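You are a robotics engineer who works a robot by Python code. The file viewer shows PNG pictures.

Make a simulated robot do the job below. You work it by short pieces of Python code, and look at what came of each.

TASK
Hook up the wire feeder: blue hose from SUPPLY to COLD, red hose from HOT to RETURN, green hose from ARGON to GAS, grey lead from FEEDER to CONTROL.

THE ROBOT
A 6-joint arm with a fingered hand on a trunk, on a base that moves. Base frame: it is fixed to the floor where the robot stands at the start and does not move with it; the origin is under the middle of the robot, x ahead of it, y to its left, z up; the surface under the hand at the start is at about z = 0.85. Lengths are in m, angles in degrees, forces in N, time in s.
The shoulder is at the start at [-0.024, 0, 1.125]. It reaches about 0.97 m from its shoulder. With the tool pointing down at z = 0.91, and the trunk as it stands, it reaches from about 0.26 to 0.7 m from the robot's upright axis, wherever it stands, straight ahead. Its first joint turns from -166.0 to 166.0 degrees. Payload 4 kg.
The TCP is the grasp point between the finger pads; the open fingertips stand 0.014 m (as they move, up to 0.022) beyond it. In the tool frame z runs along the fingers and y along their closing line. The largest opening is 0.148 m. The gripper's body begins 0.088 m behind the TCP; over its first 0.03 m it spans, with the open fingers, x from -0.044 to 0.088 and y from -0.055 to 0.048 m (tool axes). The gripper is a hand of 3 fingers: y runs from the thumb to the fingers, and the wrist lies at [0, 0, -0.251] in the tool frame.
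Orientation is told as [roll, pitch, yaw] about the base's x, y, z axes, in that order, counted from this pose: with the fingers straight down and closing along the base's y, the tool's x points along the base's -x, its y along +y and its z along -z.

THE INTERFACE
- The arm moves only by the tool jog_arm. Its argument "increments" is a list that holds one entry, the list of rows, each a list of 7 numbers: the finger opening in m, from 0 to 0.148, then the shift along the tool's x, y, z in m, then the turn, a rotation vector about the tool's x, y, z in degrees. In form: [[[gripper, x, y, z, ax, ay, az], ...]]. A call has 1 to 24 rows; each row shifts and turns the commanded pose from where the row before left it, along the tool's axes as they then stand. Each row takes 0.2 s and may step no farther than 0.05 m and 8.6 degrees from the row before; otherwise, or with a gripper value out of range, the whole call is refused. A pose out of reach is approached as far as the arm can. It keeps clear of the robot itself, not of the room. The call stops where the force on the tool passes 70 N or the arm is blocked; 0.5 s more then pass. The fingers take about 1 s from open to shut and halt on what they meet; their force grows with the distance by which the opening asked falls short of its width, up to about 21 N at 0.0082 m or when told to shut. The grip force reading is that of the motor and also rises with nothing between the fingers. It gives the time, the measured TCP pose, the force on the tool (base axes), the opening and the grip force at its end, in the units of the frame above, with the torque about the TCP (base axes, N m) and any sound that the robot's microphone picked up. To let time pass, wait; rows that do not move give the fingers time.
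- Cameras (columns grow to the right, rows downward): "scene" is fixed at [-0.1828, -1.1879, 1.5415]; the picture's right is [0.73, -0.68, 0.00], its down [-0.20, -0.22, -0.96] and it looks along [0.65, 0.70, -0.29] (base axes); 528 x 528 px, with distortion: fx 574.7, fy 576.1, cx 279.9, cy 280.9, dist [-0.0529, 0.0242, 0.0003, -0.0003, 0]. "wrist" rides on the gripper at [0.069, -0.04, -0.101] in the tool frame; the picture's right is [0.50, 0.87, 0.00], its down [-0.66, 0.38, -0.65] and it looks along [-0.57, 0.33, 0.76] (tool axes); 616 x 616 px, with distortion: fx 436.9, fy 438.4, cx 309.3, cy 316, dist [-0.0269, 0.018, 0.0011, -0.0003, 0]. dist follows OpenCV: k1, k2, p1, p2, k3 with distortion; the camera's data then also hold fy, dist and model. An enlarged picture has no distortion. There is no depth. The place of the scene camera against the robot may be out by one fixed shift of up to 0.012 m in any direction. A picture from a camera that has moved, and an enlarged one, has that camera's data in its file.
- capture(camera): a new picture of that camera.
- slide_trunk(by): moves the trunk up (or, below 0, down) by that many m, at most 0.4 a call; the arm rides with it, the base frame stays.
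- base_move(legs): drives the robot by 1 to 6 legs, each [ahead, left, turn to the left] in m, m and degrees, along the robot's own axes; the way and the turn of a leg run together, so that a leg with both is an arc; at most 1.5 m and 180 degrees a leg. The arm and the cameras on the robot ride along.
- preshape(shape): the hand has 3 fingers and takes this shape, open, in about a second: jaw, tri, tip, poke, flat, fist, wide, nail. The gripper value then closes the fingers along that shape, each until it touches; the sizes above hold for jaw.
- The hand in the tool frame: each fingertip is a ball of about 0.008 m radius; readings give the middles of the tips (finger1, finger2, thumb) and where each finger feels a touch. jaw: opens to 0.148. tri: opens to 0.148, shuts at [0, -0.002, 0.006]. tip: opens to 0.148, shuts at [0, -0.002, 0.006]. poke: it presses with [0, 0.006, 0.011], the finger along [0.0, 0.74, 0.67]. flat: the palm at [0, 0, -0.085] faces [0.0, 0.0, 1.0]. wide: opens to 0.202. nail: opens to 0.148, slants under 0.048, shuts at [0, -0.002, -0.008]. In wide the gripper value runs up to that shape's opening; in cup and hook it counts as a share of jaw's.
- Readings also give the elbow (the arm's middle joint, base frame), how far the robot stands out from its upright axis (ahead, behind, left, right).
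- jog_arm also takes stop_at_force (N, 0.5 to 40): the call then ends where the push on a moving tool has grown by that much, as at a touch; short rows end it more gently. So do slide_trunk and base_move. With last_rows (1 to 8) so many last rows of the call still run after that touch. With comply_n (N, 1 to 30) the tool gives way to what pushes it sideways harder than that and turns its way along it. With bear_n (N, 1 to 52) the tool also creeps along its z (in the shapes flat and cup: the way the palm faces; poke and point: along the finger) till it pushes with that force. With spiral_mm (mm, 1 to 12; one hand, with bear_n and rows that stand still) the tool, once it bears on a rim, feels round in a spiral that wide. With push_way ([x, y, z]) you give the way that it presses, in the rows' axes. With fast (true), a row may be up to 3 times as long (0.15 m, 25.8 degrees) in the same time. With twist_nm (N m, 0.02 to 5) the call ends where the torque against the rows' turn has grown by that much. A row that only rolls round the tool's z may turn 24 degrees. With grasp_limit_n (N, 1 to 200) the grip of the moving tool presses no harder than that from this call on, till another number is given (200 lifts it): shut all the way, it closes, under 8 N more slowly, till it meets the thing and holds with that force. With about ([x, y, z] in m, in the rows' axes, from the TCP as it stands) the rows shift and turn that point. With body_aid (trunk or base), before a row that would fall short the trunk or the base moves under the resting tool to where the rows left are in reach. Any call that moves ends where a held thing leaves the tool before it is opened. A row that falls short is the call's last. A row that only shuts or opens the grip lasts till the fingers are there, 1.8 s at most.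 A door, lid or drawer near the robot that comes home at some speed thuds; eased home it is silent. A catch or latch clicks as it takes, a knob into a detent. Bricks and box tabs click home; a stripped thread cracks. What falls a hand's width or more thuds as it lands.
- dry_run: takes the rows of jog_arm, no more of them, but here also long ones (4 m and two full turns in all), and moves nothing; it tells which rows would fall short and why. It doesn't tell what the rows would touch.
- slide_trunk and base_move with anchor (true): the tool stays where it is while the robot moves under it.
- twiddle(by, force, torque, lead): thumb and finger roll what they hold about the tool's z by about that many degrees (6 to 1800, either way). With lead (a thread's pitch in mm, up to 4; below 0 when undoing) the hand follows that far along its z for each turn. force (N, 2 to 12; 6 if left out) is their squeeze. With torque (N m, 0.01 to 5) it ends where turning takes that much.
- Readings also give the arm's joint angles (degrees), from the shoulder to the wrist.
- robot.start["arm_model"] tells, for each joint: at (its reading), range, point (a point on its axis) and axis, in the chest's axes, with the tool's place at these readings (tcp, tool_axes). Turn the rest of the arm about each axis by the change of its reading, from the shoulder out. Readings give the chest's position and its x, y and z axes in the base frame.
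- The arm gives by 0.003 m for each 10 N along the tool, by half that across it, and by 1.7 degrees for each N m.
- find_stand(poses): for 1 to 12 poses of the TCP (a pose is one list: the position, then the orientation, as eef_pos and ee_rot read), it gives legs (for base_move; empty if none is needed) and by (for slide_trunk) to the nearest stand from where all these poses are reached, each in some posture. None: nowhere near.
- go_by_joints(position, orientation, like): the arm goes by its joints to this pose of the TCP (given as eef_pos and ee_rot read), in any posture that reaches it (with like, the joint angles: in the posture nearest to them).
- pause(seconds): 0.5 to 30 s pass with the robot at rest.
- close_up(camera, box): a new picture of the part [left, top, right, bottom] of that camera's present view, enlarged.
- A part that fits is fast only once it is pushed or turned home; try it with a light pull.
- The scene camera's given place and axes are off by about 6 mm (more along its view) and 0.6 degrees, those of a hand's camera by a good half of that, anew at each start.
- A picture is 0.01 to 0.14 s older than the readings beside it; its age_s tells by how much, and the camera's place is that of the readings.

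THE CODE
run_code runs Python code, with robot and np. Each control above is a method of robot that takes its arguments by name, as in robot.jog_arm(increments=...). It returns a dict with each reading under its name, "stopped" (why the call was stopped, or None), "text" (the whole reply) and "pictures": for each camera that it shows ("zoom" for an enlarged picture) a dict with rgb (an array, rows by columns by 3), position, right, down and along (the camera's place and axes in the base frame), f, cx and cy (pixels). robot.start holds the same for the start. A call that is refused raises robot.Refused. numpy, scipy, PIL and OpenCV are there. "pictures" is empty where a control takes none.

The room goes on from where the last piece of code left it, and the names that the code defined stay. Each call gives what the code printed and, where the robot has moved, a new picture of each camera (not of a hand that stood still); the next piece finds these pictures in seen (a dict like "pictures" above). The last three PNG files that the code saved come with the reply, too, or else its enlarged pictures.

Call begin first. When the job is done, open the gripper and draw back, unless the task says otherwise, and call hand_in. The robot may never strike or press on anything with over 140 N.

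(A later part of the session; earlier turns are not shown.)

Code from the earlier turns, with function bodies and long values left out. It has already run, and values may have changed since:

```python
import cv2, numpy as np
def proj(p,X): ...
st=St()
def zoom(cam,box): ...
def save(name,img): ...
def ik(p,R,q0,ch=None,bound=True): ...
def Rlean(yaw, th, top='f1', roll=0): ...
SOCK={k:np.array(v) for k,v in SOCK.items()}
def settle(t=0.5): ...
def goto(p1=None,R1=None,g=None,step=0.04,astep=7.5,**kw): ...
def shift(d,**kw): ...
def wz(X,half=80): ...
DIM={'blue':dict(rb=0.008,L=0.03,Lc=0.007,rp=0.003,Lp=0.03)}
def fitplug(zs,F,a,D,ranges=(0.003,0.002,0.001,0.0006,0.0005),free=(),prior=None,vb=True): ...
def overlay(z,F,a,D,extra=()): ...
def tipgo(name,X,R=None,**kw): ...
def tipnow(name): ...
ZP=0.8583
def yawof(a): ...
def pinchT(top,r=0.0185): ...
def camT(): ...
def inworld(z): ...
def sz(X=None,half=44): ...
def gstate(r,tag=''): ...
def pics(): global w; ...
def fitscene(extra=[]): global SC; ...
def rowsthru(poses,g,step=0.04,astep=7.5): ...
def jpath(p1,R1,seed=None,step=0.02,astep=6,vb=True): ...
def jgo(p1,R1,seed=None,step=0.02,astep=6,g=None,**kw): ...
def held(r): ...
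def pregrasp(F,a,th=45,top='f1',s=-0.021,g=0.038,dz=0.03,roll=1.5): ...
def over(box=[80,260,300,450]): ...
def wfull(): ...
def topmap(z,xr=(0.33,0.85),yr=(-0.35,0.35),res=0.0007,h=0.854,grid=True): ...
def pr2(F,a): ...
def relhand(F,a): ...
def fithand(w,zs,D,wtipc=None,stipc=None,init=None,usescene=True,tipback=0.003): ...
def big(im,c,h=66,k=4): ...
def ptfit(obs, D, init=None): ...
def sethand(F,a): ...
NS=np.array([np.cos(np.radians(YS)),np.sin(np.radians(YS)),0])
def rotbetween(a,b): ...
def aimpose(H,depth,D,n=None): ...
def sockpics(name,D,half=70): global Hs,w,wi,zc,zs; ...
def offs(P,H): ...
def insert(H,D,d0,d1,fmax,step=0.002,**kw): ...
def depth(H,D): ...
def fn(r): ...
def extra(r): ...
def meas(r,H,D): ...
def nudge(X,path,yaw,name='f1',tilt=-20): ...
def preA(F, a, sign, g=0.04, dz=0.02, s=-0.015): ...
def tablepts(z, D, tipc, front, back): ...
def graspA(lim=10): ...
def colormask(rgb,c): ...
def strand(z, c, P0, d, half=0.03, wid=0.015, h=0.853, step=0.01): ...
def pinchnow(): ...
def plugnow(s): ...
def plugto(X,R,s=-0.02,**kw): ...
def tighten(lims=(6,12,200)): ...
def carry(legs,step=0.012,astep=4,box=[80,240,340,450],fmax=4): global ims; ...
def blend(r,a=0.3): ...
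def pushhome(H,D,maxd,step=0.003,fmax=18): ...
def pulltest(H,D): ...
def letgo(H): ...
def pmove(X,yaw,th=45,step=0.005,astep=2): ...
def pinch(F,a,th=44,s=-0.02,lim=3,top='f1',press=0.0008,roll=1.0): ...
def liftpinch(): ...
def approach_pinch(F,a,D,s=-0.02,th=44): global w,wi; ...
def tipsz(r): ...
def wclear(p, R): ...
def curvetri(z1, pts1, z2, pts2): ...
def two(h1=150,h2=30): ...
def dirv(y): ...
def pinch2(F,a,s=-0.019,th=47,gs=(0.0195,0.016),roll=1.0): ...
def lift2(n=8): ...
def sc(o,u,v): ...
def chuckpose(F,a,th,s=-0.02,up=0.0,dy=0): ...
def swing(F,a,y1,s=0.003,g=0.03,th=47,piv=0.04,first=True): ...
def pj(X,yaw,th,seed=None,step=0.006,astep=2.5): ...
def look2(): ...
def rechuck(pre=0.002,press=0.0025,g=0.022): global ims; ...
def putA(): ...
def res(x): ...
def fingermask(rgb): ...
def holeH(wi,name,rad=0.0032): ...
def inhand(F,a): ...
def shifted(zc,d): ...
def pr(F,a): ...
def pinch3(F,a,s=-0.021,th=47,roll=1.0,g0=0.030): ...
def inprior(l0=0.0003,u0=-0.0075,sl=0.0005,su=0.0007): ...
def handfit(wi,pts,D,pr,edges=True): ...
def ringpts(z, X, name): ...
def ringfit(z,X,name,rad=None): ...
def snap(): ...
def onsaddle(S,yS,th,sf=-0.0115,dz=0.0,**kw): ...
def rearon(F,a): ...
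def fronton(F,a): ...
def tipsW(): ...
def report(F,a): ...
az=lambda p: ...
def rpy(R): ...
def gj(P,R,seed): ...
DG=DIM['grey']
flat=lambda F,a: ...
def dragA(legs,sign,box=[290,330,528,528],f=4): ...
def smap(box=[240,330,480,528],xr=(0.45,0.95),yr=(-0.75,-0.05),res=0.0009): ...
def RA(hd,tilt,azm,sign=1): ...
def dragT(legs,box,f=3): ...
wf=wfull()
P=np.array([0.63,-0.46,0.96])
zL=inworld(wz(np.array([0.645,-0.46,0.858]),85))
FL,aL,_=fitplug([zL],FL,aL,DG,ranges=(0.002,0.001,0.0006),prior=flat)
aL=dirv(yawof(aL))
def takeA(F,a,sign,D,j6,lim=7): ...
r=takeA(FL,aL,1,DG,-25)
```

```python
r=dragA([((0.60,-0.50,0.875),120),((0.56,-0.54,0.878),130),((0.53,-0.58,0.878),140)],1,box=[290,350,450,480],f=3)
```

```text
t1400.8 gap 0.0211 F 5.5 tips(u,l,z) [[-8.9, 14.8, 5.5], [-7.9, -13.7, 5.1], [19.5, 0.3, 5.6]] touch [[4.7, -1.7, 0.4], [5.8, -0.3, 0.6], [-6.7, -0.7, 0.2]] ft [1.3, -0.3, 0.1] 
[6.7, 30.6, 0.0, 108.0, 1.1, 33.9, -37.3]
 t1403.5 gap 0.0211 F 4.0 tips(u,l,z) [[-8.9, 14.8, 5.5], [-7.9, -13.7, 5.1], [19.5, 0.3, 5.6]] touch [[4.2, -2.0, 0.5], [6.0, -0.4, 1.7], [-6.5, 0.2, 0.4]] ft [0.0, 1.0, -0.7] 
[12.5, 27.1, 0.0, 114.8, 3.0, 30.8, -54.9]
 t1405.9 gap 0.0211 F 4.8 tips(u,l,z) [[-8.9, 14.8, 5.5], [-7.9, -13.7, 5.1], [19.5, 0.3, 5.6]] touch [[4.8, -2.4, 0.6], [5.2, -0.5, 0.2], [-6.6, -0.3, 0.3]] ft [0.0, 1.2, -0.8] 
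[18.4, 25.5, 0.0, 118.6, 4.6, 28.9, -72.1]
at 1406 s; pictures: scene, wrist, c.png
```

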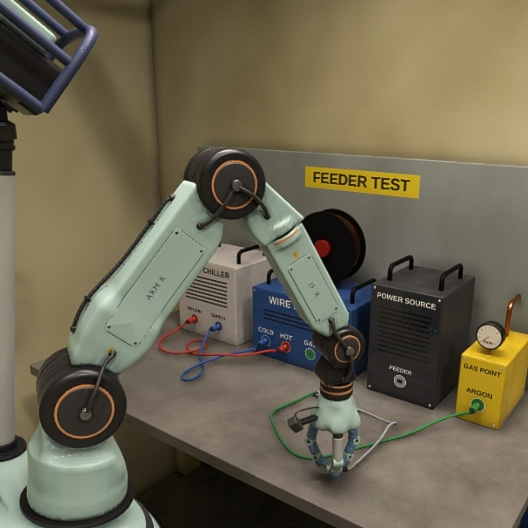

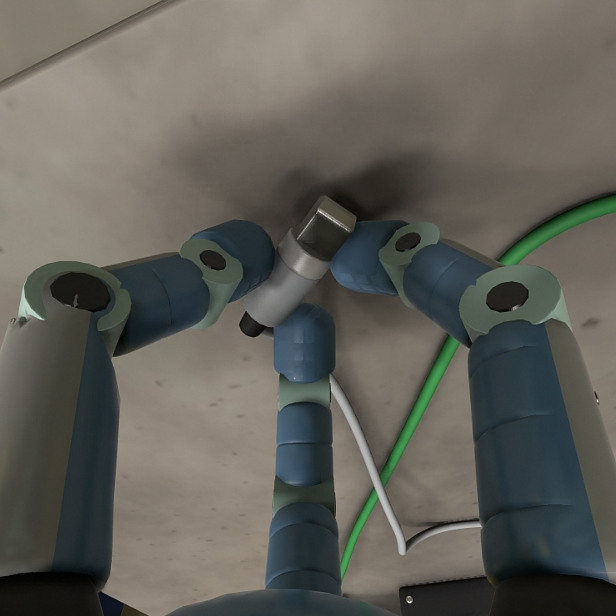

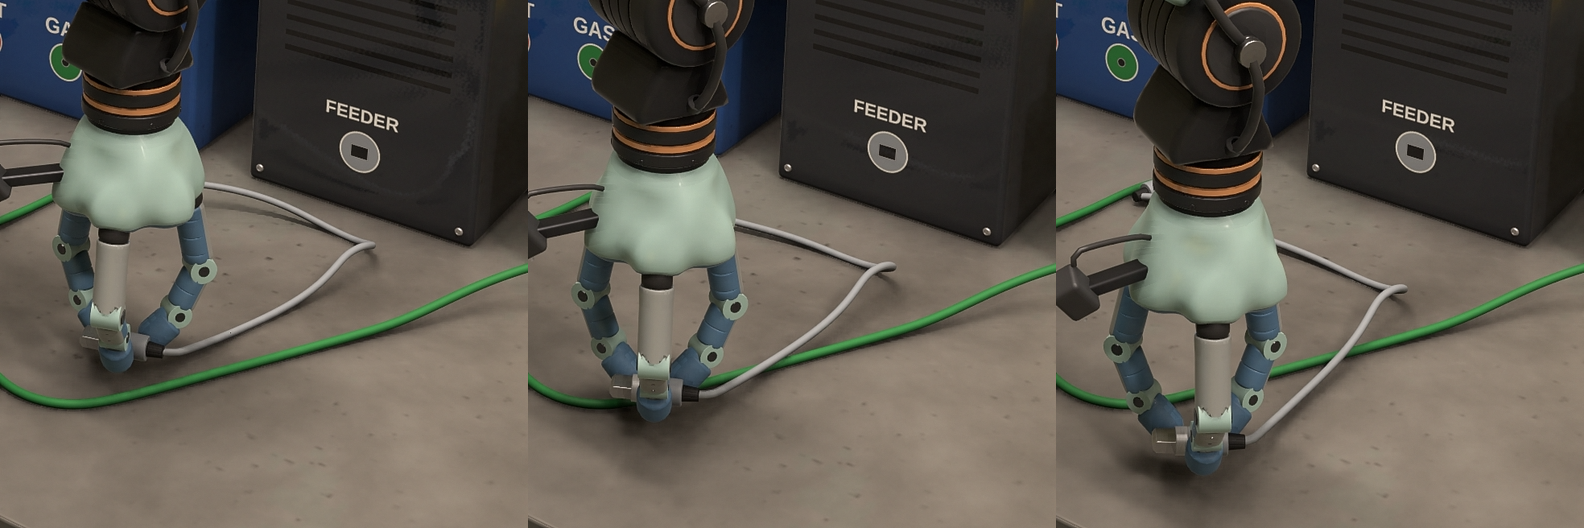

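```python
r=dragA([((0.55,-0.64,0.878),150),((0.57,-0.70,0.878),165)],1,box=[290,350,450,480],f=3)
save('a.png',smap([270,360,410,470],(0.55,0.9),(-0.62,-0.22),0.0006))
```

```text
t1408.9 gap 0.0211 F 5.1 tips(u,l,z) [[-8.9, 14.8, 5.5], [-7.9, -13.7, 5.1], [19.5, 0.3, 5.6]] touch [[5.7, -1.7, 0.3], [5.8, -0.9, 0.9], [-6.6, -0.6, 0.4]] ft [0.1, -0.3, 0.0] 
[24.7, 29.6, 0.0, 110.6, 5.7, 33.1, -89.1]
 t1411.8 gap 0.0211 F 4.6 tips(u,l,z) [[-8.9, 14.8, 5.5], [-7.9, -13.7, 5.1], [19.5, 0.3, 5.6]] touch [[4.9, -1.6, 0.4], [6.1, -0.1, 1.2], [-6.4, 0.3, 1.3]] ft [-1.2, -0.7, -0.4] 
[30.0, 34.4, 0.0, 101.1, 6.3, 38.3, -109.5]
at 1412 s; pictures: scene, wrist, c.png, a.png
```

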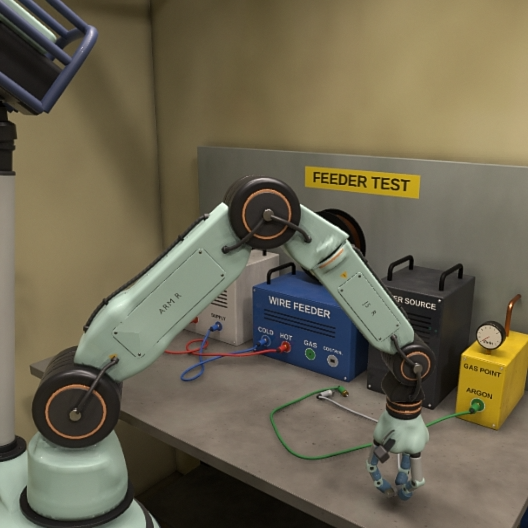

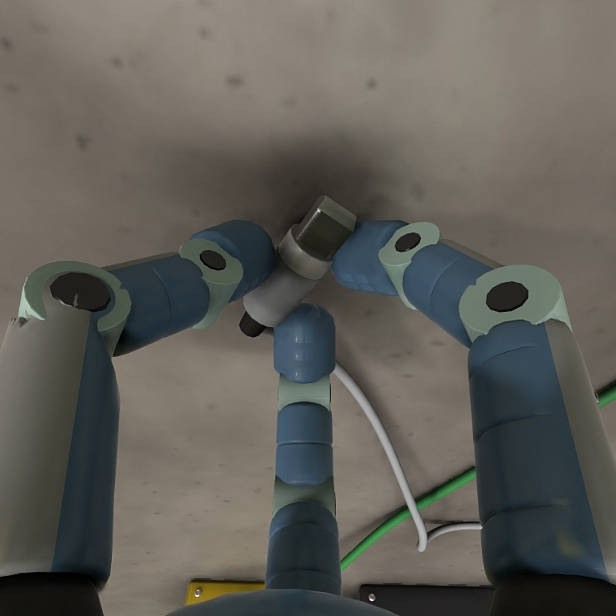

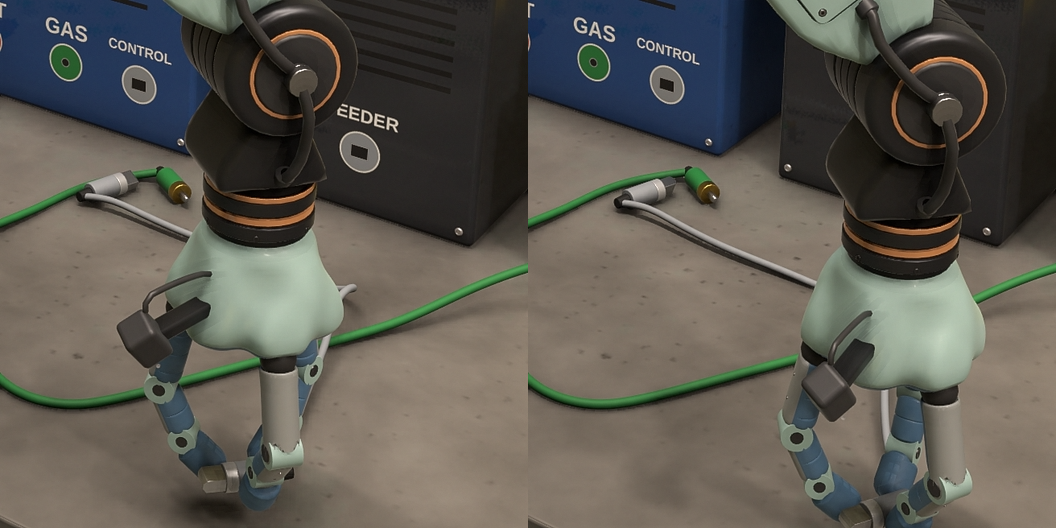

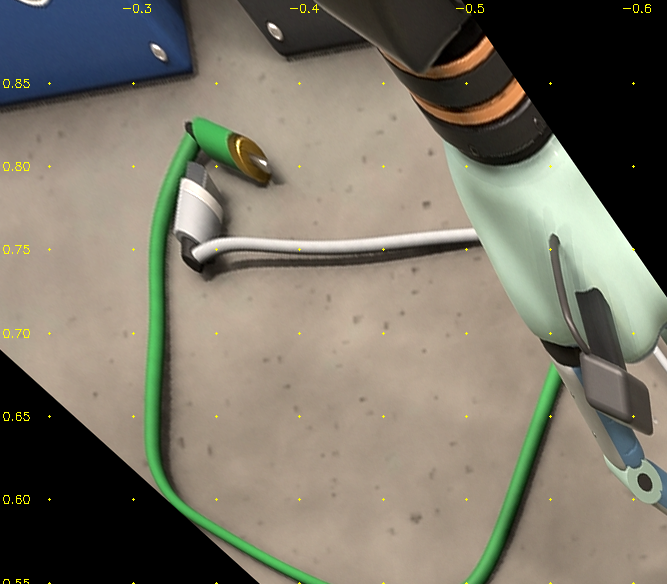

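```python
r=dragA([((0.55,-0.74,0.88),175),((0.53,-0.79,0.88),185)],1,box=[290,350,450,480],f=3)
save('a.png',smap([270,360,410,470],(0.55,0.9),(-0.62,-0.22),0.0006))
```

```text
t1414.4 gap 0.0211 F 4.8 tips(u,l,z) [[-8.9, 14.8, 5.5], [-7.9, -13.7, 5.1], [19.5, 0.3, 5.6]] touch [[5.0, -1.5, 1.1], [5.6, -0.7, 0.9], [-6.6, -0.5, 0.5]] ft [0.6, -0.4, -0.9] 
[34.9, 34.9, 0.0, 100.2, 6.7, 39.1, -124.6]
 t1417.2 gap 0.0211 F 4.8 tips(u,l,z) [[-8.9, 14.8, 5.5], [-7.9, -13.7, 5.1], [19.5, 0.3, 5.6]] touch [[4.6, -1.9, -0.2], [5.8, 0.2, 1.4], [-6.9, -0.4, 0.8]] ft [0.2, -0.4, -1.1] 
[40.7, 36.8, 0.0, 97.3, 7.9, 40.4, -141.6]
at 1417 s; pictures: scene, wrist, c.png, a.png
```

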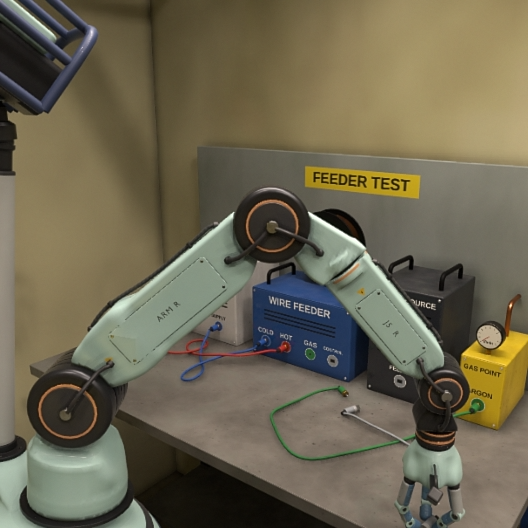

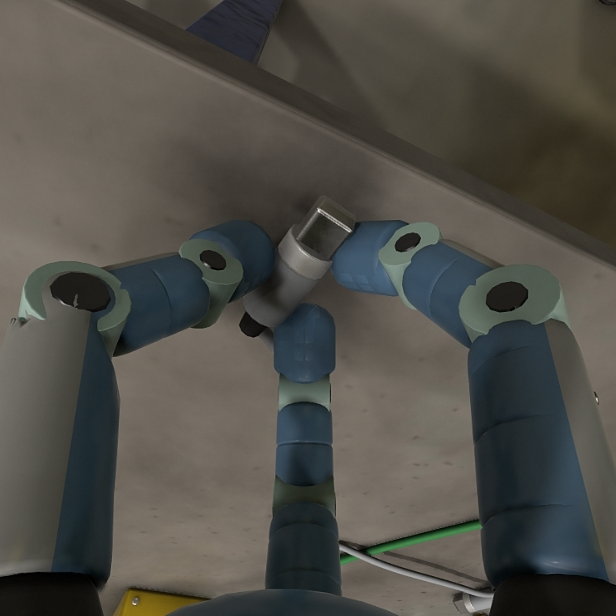

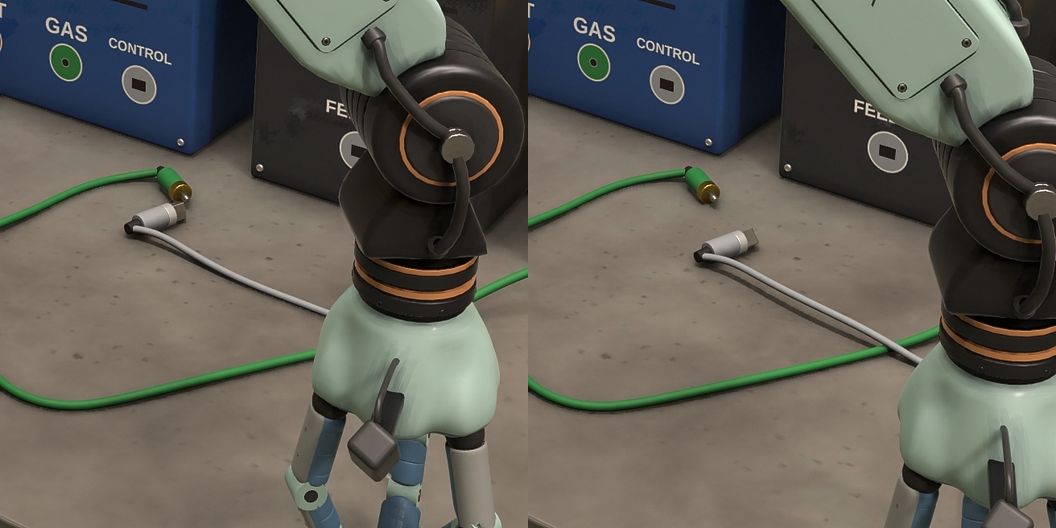

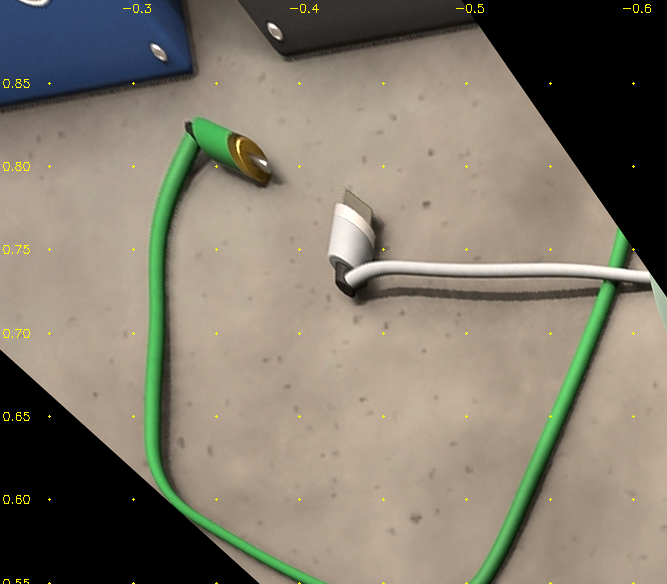

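```python
r=dragA([((0.52,-0.68,0.88),170),((0.53,-0.56,0.882),140),((0.58,-0.48,0.88),105),((0.625,-0.44,0.875),70)],1,box=[290,350,450,480],f=3)
```

```text
t1422.1 gap 0.0212 F 5.6 tips(u,l,z) [[-8.9, 14.8, 5.5], [-7.9, -13.7, 5.1], [19.5, 0.3, 5.6]] touch [[4.9, -1.6, 2.5], [6.0, -0.4, 2.4], [-6.9, -1.0, 0.3]] ft [0.2, 0.9, -0.5] 
[30.8, 28.8, 0.0, 113.0, 7.4, 31.8, -116.9]
 t1427.4 gap 0.0212 F 4.7 tips(u,l,z) [[-8.9, 14.8, 5.5], [-7.9, -13.7, 5.1], [19.5, 0.3, 5.6]] touch [[5.1, -1.8, 1.6], [6.5, -0.5, 2.4], [-6.7, -0.8, -0.2]] ft [-0.1, 0.2, -0.3] 
[16.0, 24.3, 0.0, 120.1, 4.6, 28.3, -69.7]
 t1431.6 gap 0.0212 F 4.6 tips(u,l,z) [[-8.9, 14.8, 5.5], [-7.9, -13.7, 5.1], [19.5, 0.3, 5.6]] touch [[4.8, -1.6, 1.4], [5.7, -0.1, 2.0], [-6.0, -0.4, 1.2]] ft [-0.2, -0.5, 0.2] 
[4.8, 27.7, 0.0, 112.4, 1.2, 32.2, -20.4]
 t1434.3 gap 0.0212 F 5.5 tips(u,l,z) [[-8.9, 14.8, 5.5], [-7.9, -13.7, 5.1], [19.5, 0.3, 5.6]] touch [[5.0, -1.7, 2.2], [6.2, -0.2, 1.1], [-7.2, 0.0, 0.6]] ft [0.3, -0.2, 0.3] 
[0.1, 32.8, 0.0, 103.0, 0.0, 36.8, 19.9]
at 1434 s; pictures: scene, wrist, c.png
```

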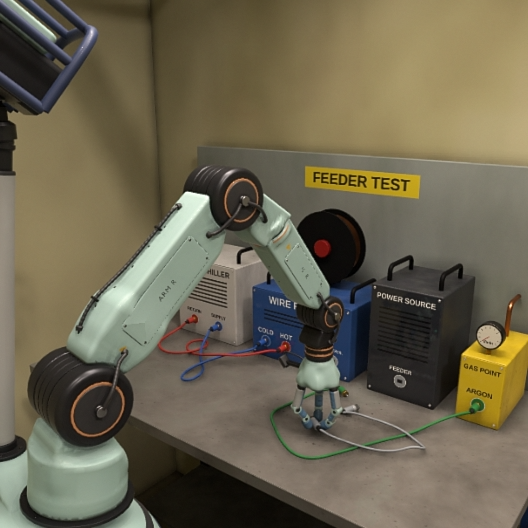

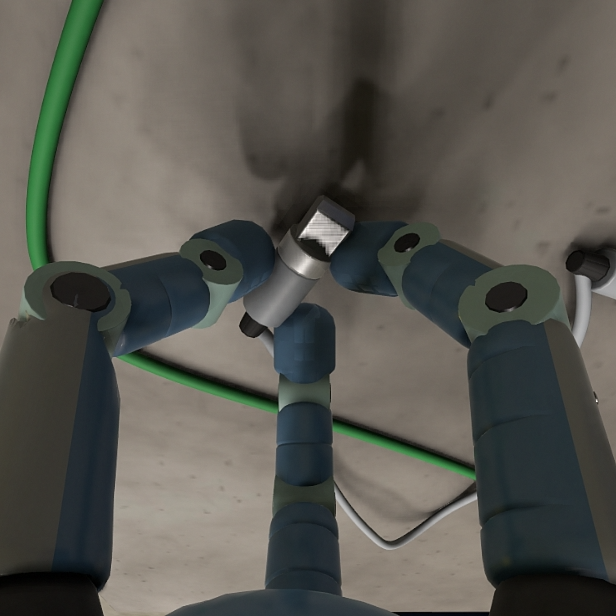

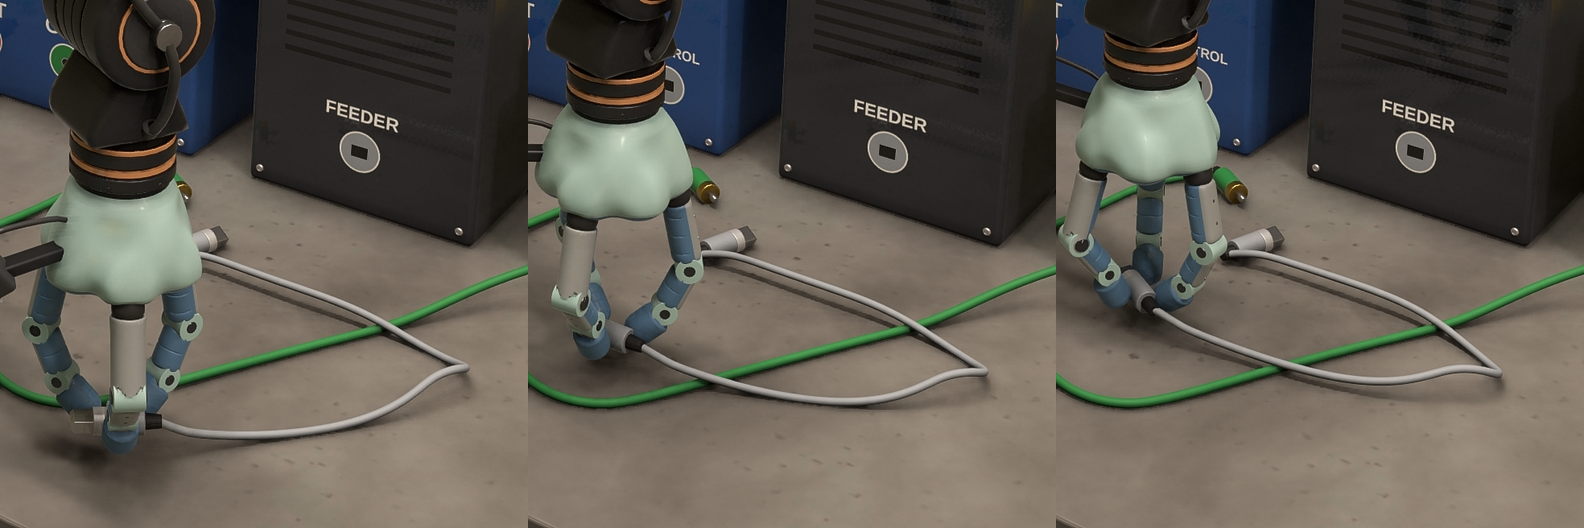

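```python
r=dragA([((0.64,-0.445,0.872),42)],1,box=[290,350,450,480],f=3)
r,FL,aL=putA()
r=shift([0,0,0.04],step=0.02,g=0.148)
P=np.array([0.72,-0.42,0.985])
r=jgo(P,Rlean(az(P),24,'f1'),[0,25,0,103,0,20,58],step=0.03,astep=7);r=settle();print(r['joint angles'],wclear(st.cp,st.cR))
wf=wfull();save('a.png',topmap(wf,(0.55,0.90),(-0.62,-0.24),0.0005,h=0.858))
```

```text
t1436.4 gap 0.0212 F 4.8 tips(u,l,z) [[-8.9, 14.8, 5.5], [-7.9, -13.7, 5.1], [19.5, 0.3, 5.6]] touch [[4.7, -1.8, 1.6], [6.1, -0.3, 2.1], [-6.8, 0.1, 0.4]] ft [0.8, -0.4, 0.0] 
[0.8, 34.5, 0.0, 100.1, -0.1, 37.9, 47.3]
STOPPED stopped in row 6: the force on the tool changed by as much as was asked; the commanded pose now lies on the row's line, as far along as the tool got
 t1439.3 gap 0.0214 F 5.6 tips(u,l,z) [[-9.2, 15.4, 5.3], [-7.9, -13.7, 5.1], [19.5, 0.3, 5.6]] touch [[4.7, -2.3, 2.3], [6.1, -0.4, 1.8], [-6.5, -0.6, 0.5]] ft [0.2, -0.4, 0.4] stopped in row 6: the force on the tool changed by as much as was asked; the commanded pose now lies on the row's line, as far along as the tool got
 t1440.9 gap 0.0294 F 0.0 tips(u,l,z) [[-11.6, 19.3, 6.2], [-10.4, -19.6, 6.0], [22.5, 0.3, 6.3]] touch [None, None, None] ft [0.3, -0.6, -0.3] 
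q [ 0.9 29.   0.  99.6 -0.1 43.9 47.2] -> [ -1.9  23.    0.  103.9  -0.4  21.6  60. ] err 0.0 dev 0.005 n 4
[-1.8, 23.4, 0.0, 103.6, 0.2, 21.7, 59.7] 0.2506038128856383
at 1445 s; pictures: scene, wrist, c.png, a.png
```

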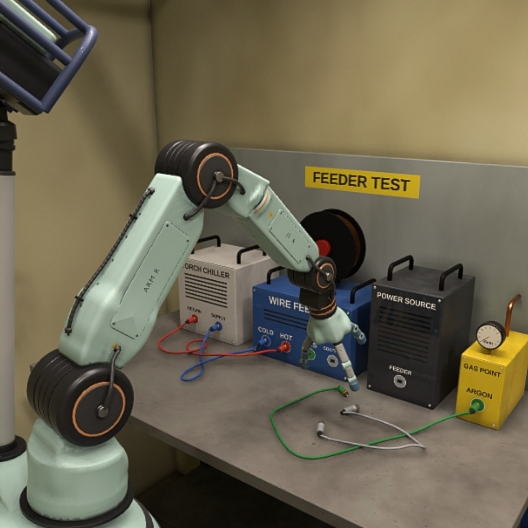

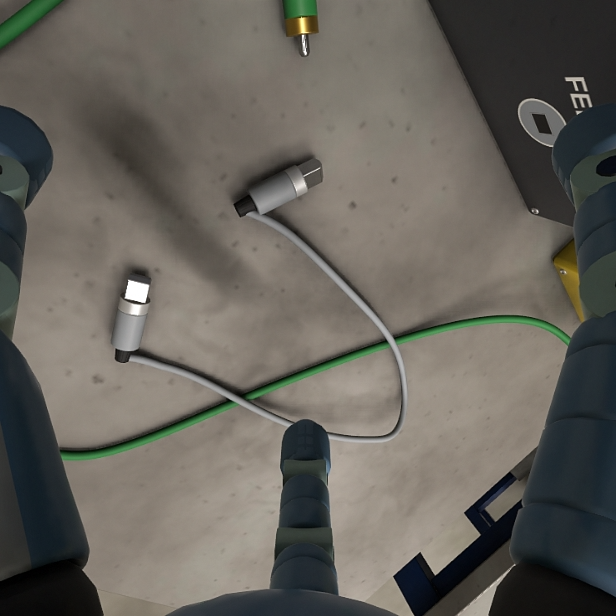

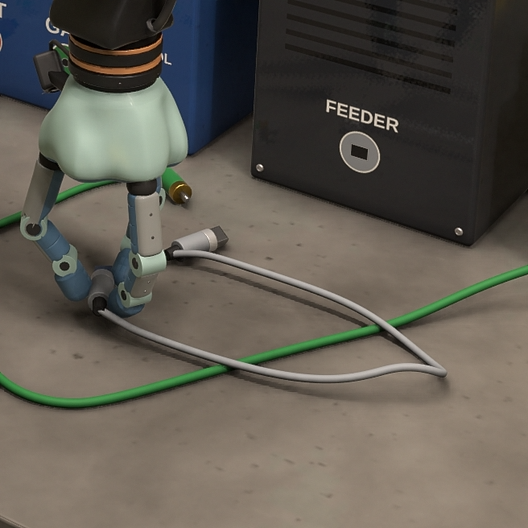

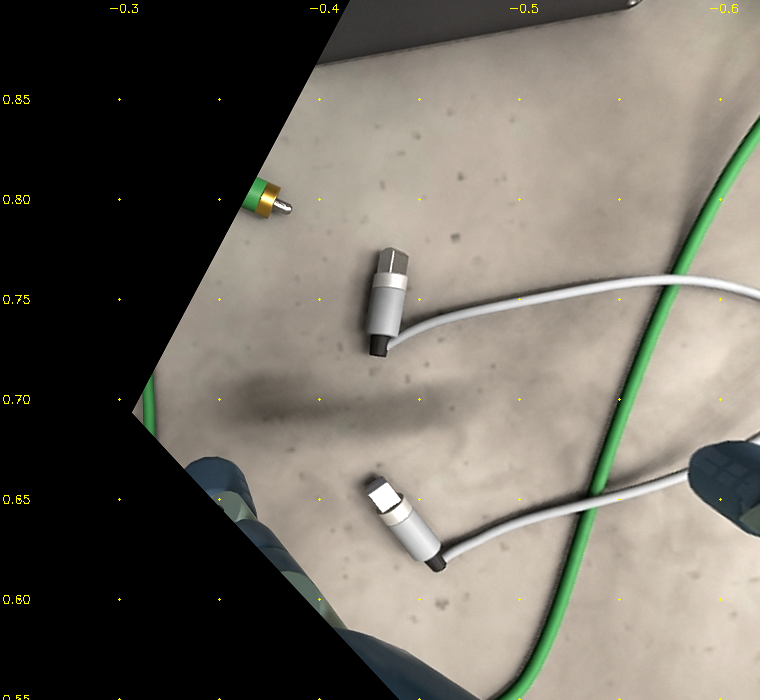

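```python
R=Rlean(8,-15,'f1');t=np.array(st.r['fingertips'])[0]
X=np.array([0.758,-0.337,0.90]);print(wclear(X-R@t,R))
r=jgo(X-R@t+[0,0,0.02],R,None,step=0.03,astep=7);r=goto(X-R@t,R)
r=tipgo('f1',[X[0],X[1],0.87],step=0.008,stop_at_force=3)
r=tipgo('f1',[X[0],X[1],0.856],step=0.002,stop_at_force=2.5);print(tipnow('f1'))
r=shift([0,0,0.002],a=0);z0=tipnow('f1')[2]
ims=[]
for X in ((0.745,-0.31),(0.715,-0.28),(0.68,-0.25)):
    r=tipgo('f1',[X[0],X[1],z0],step=0.004,stop_at_force=4);print(tipnow('f1'),r['ft_force'],r['stopped'])
    ims.append(zoom('scene',[250,350,370,440])['rgb'])
    if r['stopped']:break
save('c.png',np.hstack(ims))
```

```text
0.11002583078033301
q [ -1.9  23.1   0.  103.8  -0.4  21.7  60.1] -> [-9.3 43.6  0.  69.5 -0.8 74.5 61.9] err 0.0 dev 0.015 n 6
STOPPED stopped in row 8: the force on the tool changed by as much as was asked; the commanded pose now lies on the row's line, as far along as the tool got
[ 0.7595 -0.3371  0.8563]
[ 0.7451 -0.3102  0.8587] [-0.4, -0.4, 0.5] None
[ 0.7145 -0.28    0.8588] [1.1, 1.1, -0.2] None
[ 0.6803 -0.2499  0.8588] [-1.0, -1.1, -0.5] None
at 1459 s; pictures: scene, wrist, c.png
```

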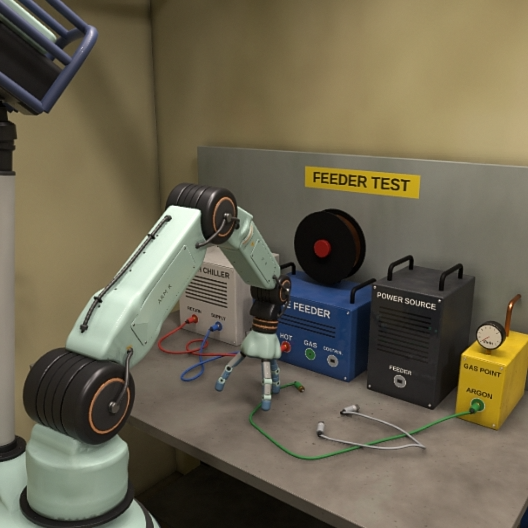

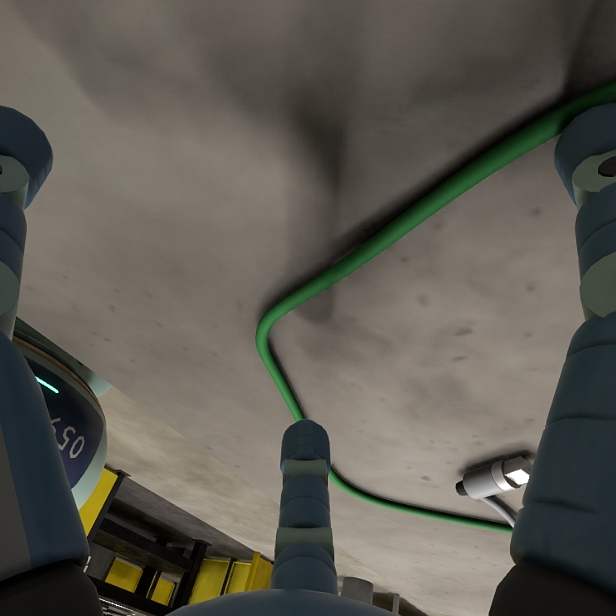

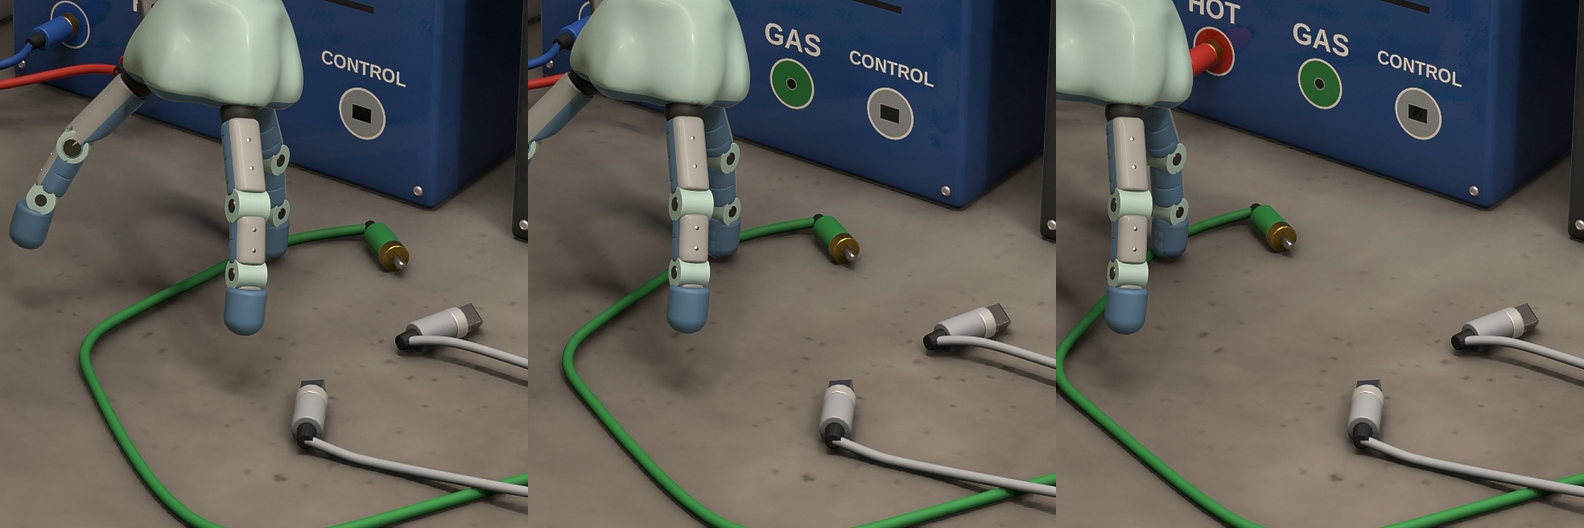

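```python
r=shift([0.002,-0.004,0.001],step=0.002);r=shift([0,0,0.06],step=0.02)
P=np.array([0.70,-0.29,0.965])
r=jgo(P,Rlean(az(P),22,'f1'),None,step=0.03,astep=7);r=settle();print(r['joint angles'],wclear(st.cp,st.cR))
wf=wfull();save('a.png',topmap(wf,(0.55,0.85),(-0.48,-0.16),0.0005,h=0.858))
zG=inworld(wz(np.array([0.735,-0.28,0.858]),85));save('b.png',zG['rgb'])
```

```text
q [-19.1  35.8   0.   85.5   0.3  66.   71.1] -> [-14.9  25.7   0.  102.9  -4.7  22.2  63.7] err 0.0 dev 0.013 n 6
[-14.8, 25.9, 0.0, 102.7, -4.1, 22.3, 63.6] 0.2401233277837067
at 1463 s; pictures: scene, wrist, a.png, b.png
```

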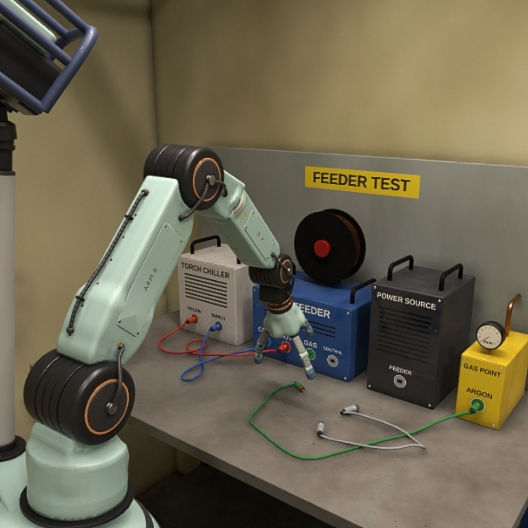

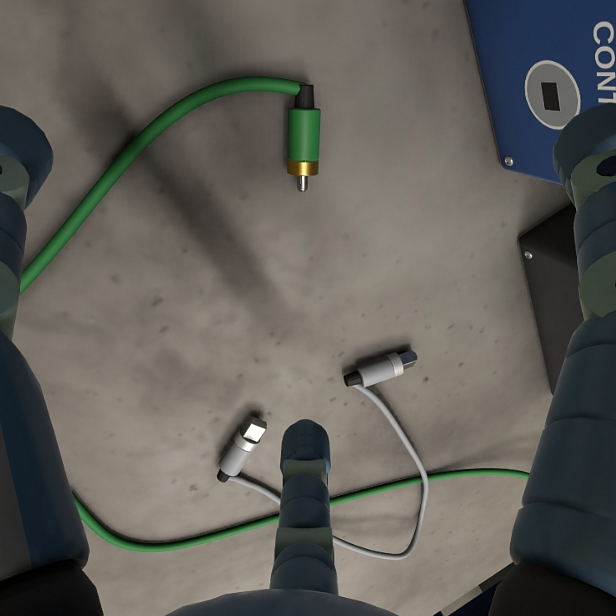

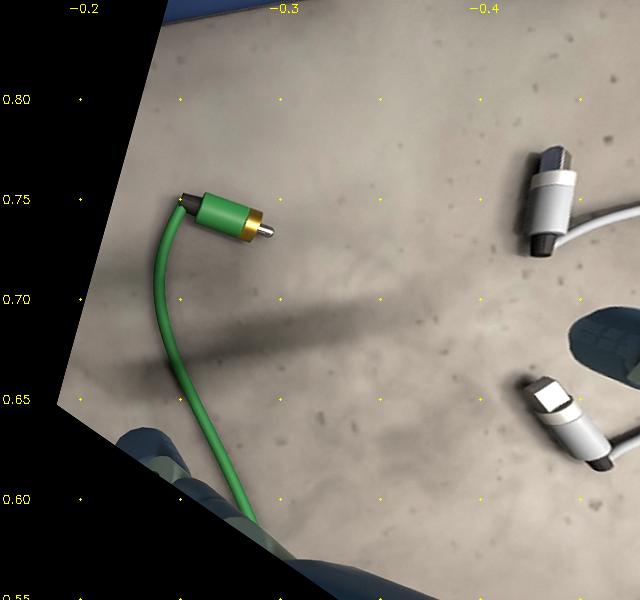

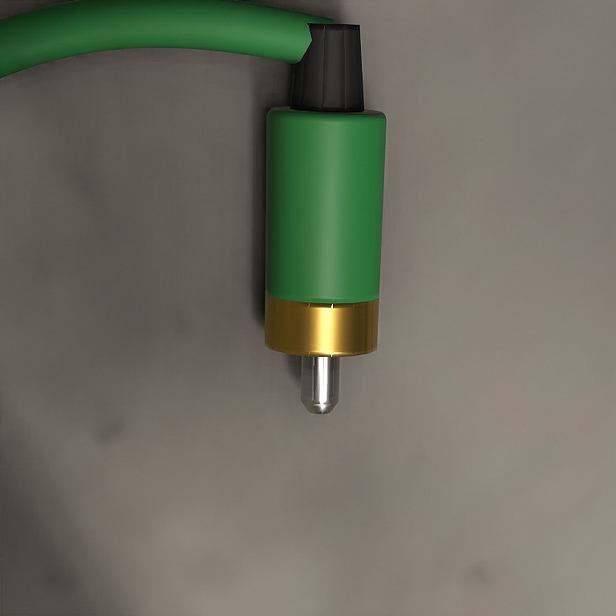

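```python
D=DIM['green']
FG,aG=tablepts(zG,D,(320,400),(321,350),(326,114))
FG,aG,_=fitplug([zG],FG,aG,D,ranges=(0.002,0.001,0.0006),prior=flat);aG=dirv(yawof(aG))
p,R=preA(FG,aG,-1);print(wclear(p,R))
r=takeA(FG,aG,-1,D,34)
```

```text
F [ 0.7364 -0.2882  0.8583] yaw -109.4 len 0.0372 0.0302
F [ 0.7364 -0.2876  0.8583] yaw -110.0 pitch 0.3 inl 64/68 {}
0.09876313356447838
q [-14.8  25.7   0.  102.9  -4.4  22.2  63.5] -> [-15.   47.1   0.   65.3  -2.2  60.4  36.2] err 0.0 dev 0.009 n 5
[-14.9, 49.6, 0.0, 65.9, -2.0, 57.2, 36.2]
F [ 0.7361 -0.2885  0.8583] yaw -109.9 pitch 0.6 inl 65/68 {}
STOPPED stopped in row 6: the force on the tool changed by as much as was asked; the commanded pose now lies on the row's line, as far along as the tool got
 t1469.7 gap 0.032 F 0.0 tips(u,l,z) [[-12.0, 21.2, 5.9], [-11.9, -20.2, 5.6], [24.6, -0.1, 6.9]] touch [None, [1.0, 0.1, 10.3], None] ft [-0.3, -0.2, 1.8] stopped in row 6: the force on the tool changed by as much as was asked; the commanded pose now lies on the row's line, as far along as the tool got
touch at [-0.7463  0.8088  1.3   ]
 t1471.2 gap 0.0206 F 2.8 tips(u,l,z) [[-9.5, 13.3, 4.9], [-10.3, -15.8, 6.1], [18.7, -0.1, 6.1]] touch [[7.6, 1.1, 1.2], [6.0, 2.3, 1.0], [-5.8, 0.0, 0.2]] ft [0.7, 0.0, 0.4] 
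 t1472.1 gap 0.0202 F 5.0 tips(u,l,z) [[-9.5, 13.3, 4.9], [-9.8, -15.0, 5.6], [18.7, -0.1, 6.1]] touch [[8.1, 0.8, 1.3], [5.5, 2.4, 0.6], [-5.4, -0.4, 1.1]] ft [0.1, 0.6, -0.5] 
 t1473.3 gap 0.0197 F 5.2 tips(u,l,z) [[-7.9, 14.0, 5.9], [-9.8, -15.0, 5.6], [18.7, -0.1, 6.1]] touch [[6.2, 0.2, -0.5], [5.9, 2.7, 0.4], [-5.4, -0.4, 0.1]] ft [0.5, -0.4, 0.3]
at 1473 s; pictures: scene, wrist, a.png
```

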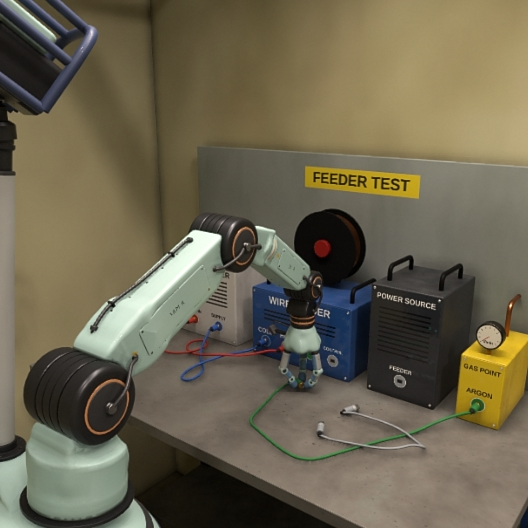

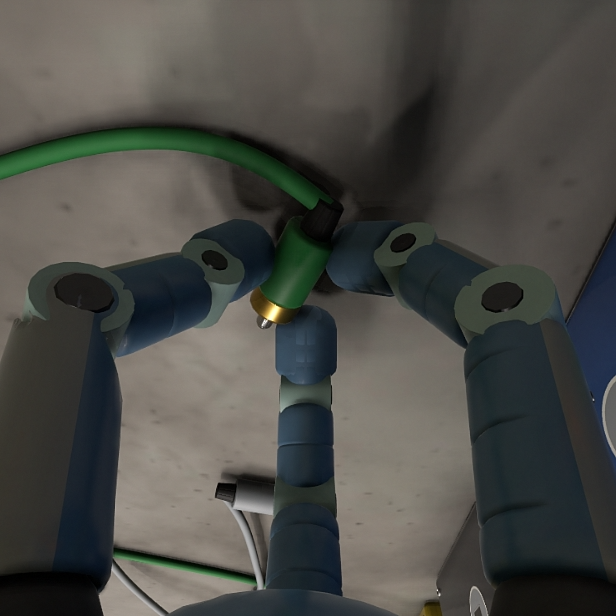

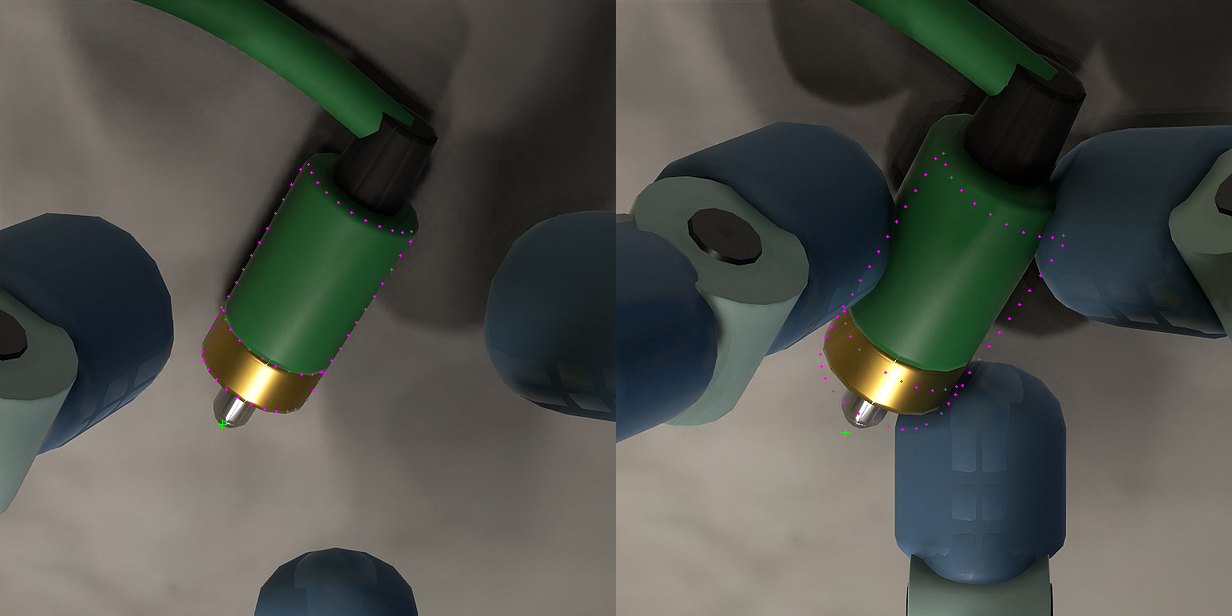

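```python
r=dragA([((0.745,-0.33,0.88),-60),((0.755,-0.41,0.89),-10),((0.748,-0.365,0.875),-8)],-1,box=[250,350,410,480],f=3)
if held(r):
    r,FG,aG=putA()
    r=shift([0,0,0.03],step=0.02)
    print(FG,aG,r['joint angles'])
```

```text
t1476.4 gap 0.0197 F 4.7 tips(u,l,z) [[-7.9, 14.0, 5.9], [-9.8, -15.0, 5.6], [18.7, -0.1, 6.1]] touch [[6.7, -0.5, 0.4], [6.6, 1.7, 0.4], [-5.9, -0.2, 0.1]] ft [-0.4, 0.6, -1.0] 
[-10.1, 49.0, 0.0, 68.4, -1.5, 55.3, -19.1]
 t1480.0 gap 0.0196 F 4.7 tips(u,l,z) [[-7.9, 14.0, 5.9], [-9.8, -15.0, 5.6], [18.7, -0.1, 6.1]] touch [[5.9, 0.2, 0.6], [6.2, 2.4, -0.1], [-6.1, 0.0, -0.3]] ft [-0.2, 1.2, 0.7] 
[-3.0, 47.5, 0.0, 69.3, -0.5, 55.6, -76.6]
 t1482.2 gap 0.0196 F 4.8 tips(u,l,z) [[-7.9, 14.0, 5.9], [-9.8, -15.0, 5.6], [18.7, -0.1, 6.1]] touch [[5.4, -0.2, 0.1], [6.4, 1.9, 0.5], [-5.6, 0.9, 0.8]] ft [0.4, -0.1, 0.1] 
[-7.3, 48.5, 0.0, 70.1, -1.3, 54.0, -73.9]
STOPPED stopped in row 5: the force on the tool changed by as much as was asked; the commanded pose now lies on the row's line, as far along as the tool got
 t1485.0 gap 0.0197 F 6.0 tips(u,l,z) [[-8.1, 13.8, 4.4], [-9.8, -15.0, 5.6], [18.7, -0.1, 6.1]] touch [[5.8, -0.1, 1.8], [5.8, 2.0, -0.1], [-5.3, 0.0, 0.8]] ft [1.2, 0.4, -0.1] stopped in row 5: the force on the tool changed by as much as was asked; the commanded pose now lies on the row's line, as far along as the tool got
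 t1486.7 gap 0.0292 F 0.1 tips(u,l,z) [[-9.5, 17.8, 5.2], [-11.4, -18.2, 6.2], [23.6, 0.3, 5.7]] touch [None, None, None] ft [-0.3, 0.2, 0.5] 
[ 0.764  -0.3671  0.8599] [ 0.9903 -0.1392 -0.0017] [-7.4, 45.2, 0.0, 69.8, -1.2, 57.6, -73.9]
at 1489 s; pictures: scene, wrist, c.png
```

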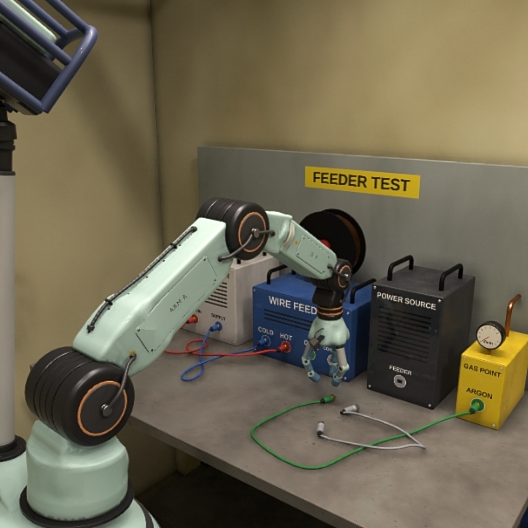

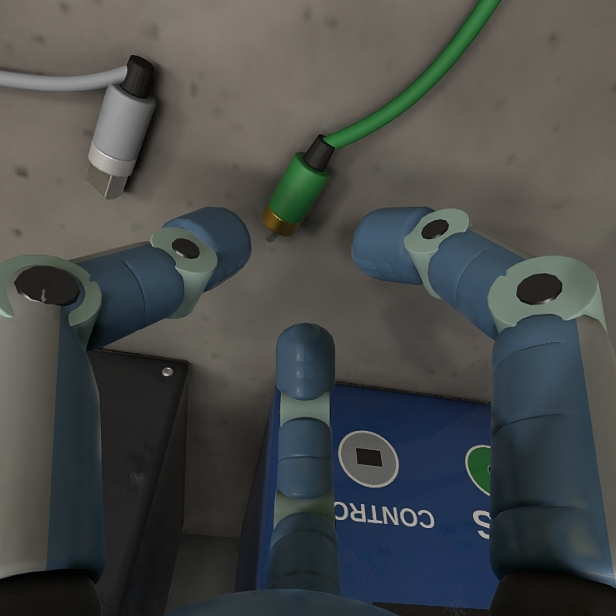

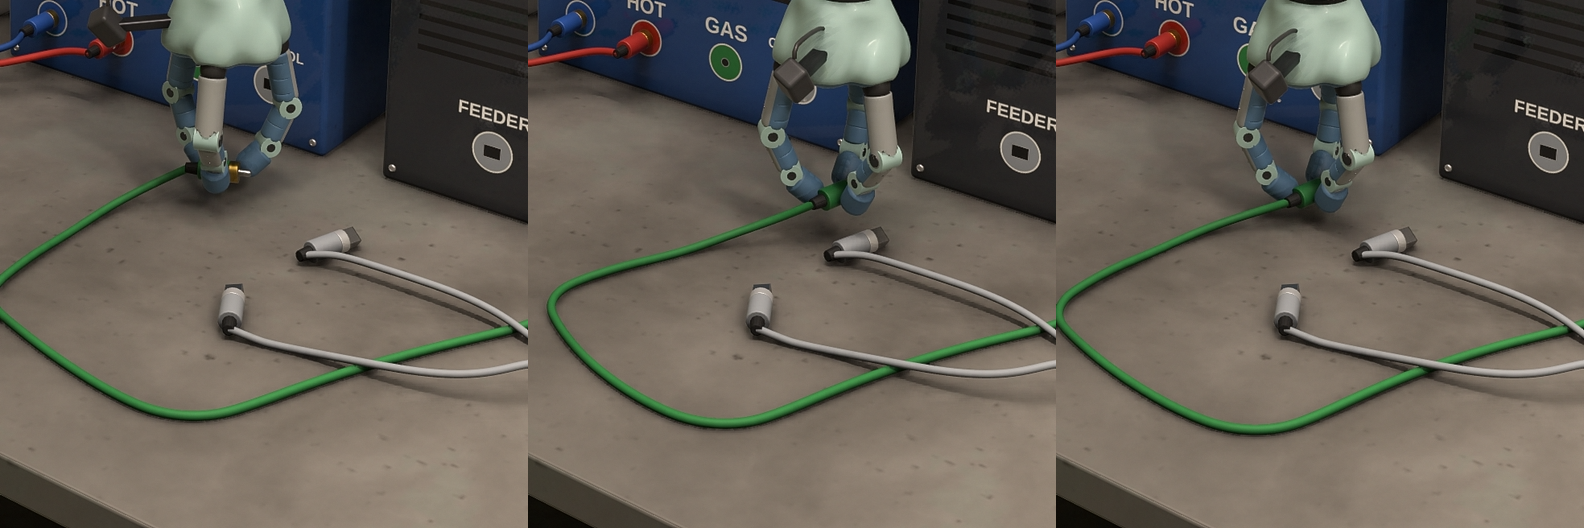

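```python
z=inworld(wz(FG-aG*0.012,90));FG,aG,_=fitplug([dict(z,mask=fingermask(z['rgb']))],np.r_[FG[:2],ZP],aG,D,ranges=(0.004,0.003,0.002,0.001,0.0006),prior=flat)
FR=np.array([0.762,-0.436,ZP]);aR=dirv(-8)
z2=inworld(wz(FR-aR*0.012,90));FR,aR,_=fitplug([z2],FR,aR,DG,ranges=(0.004,0.003,0.002,0.001,0.0006),prior=flat)
save('a.png',np.hstack([overlay(z,FG,aG,D),overlay(z2,FR,aR,DG)]))
aG=dirv(yawof(aG));aR=dirv(yawof(aR))
for X,yaw,th in ((FG-aG*0.021,yawof(aG),47),(FR-aR*0.02+[0,0,0.016],yawof(aR),47),(np.array([0.77,-0.33,0.9]),0,55),(SOCK['GAS']-NS*0.03,10,60),(SOCK['CONTROL']-NS*0.03,10,60),(SOCK['FEEDER']-NS*0.03,10,60)):
    R=Rlean(yaw,th);print(ik(X-R@pinchT('f1'),R,[0,40,0,110,30,-20,30]))
```

```text
F [ 0.7633 -0.3677  0.8583] yaw -8.4 pitch -0.2 inl 59/65 {}
F [ 0.7614 -0.4357  0.86  ] yaw -9.3 pitch 1.4 inl 61/66 {}
(array([-12.8,  39.8,   0. , 113.1,  34.6, -30.1,  42.8]), 0.0)
(array([ -4.7,  36.4,   0. , 115.8,  23.4, -28. ,  48.4]), 0.0)
(array([-13.8,  38.1,   0. , 112.8,  22.1, -34.7,  48.1]), 0.0)
(array([-20.5,  44.2,   0. , 102.5,  18.3, -35.1,  47.8]), 0.0)
(array([-12.6,  43.2,   0. , 104.3,   5.4, -35. ,  55.5]), 0.0)
(array([  8.4,  45.4,   0. ,  98.2, -30.2, -33.8,  77.5]), 0.0)
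at 1489 s; pictures: a.png
```

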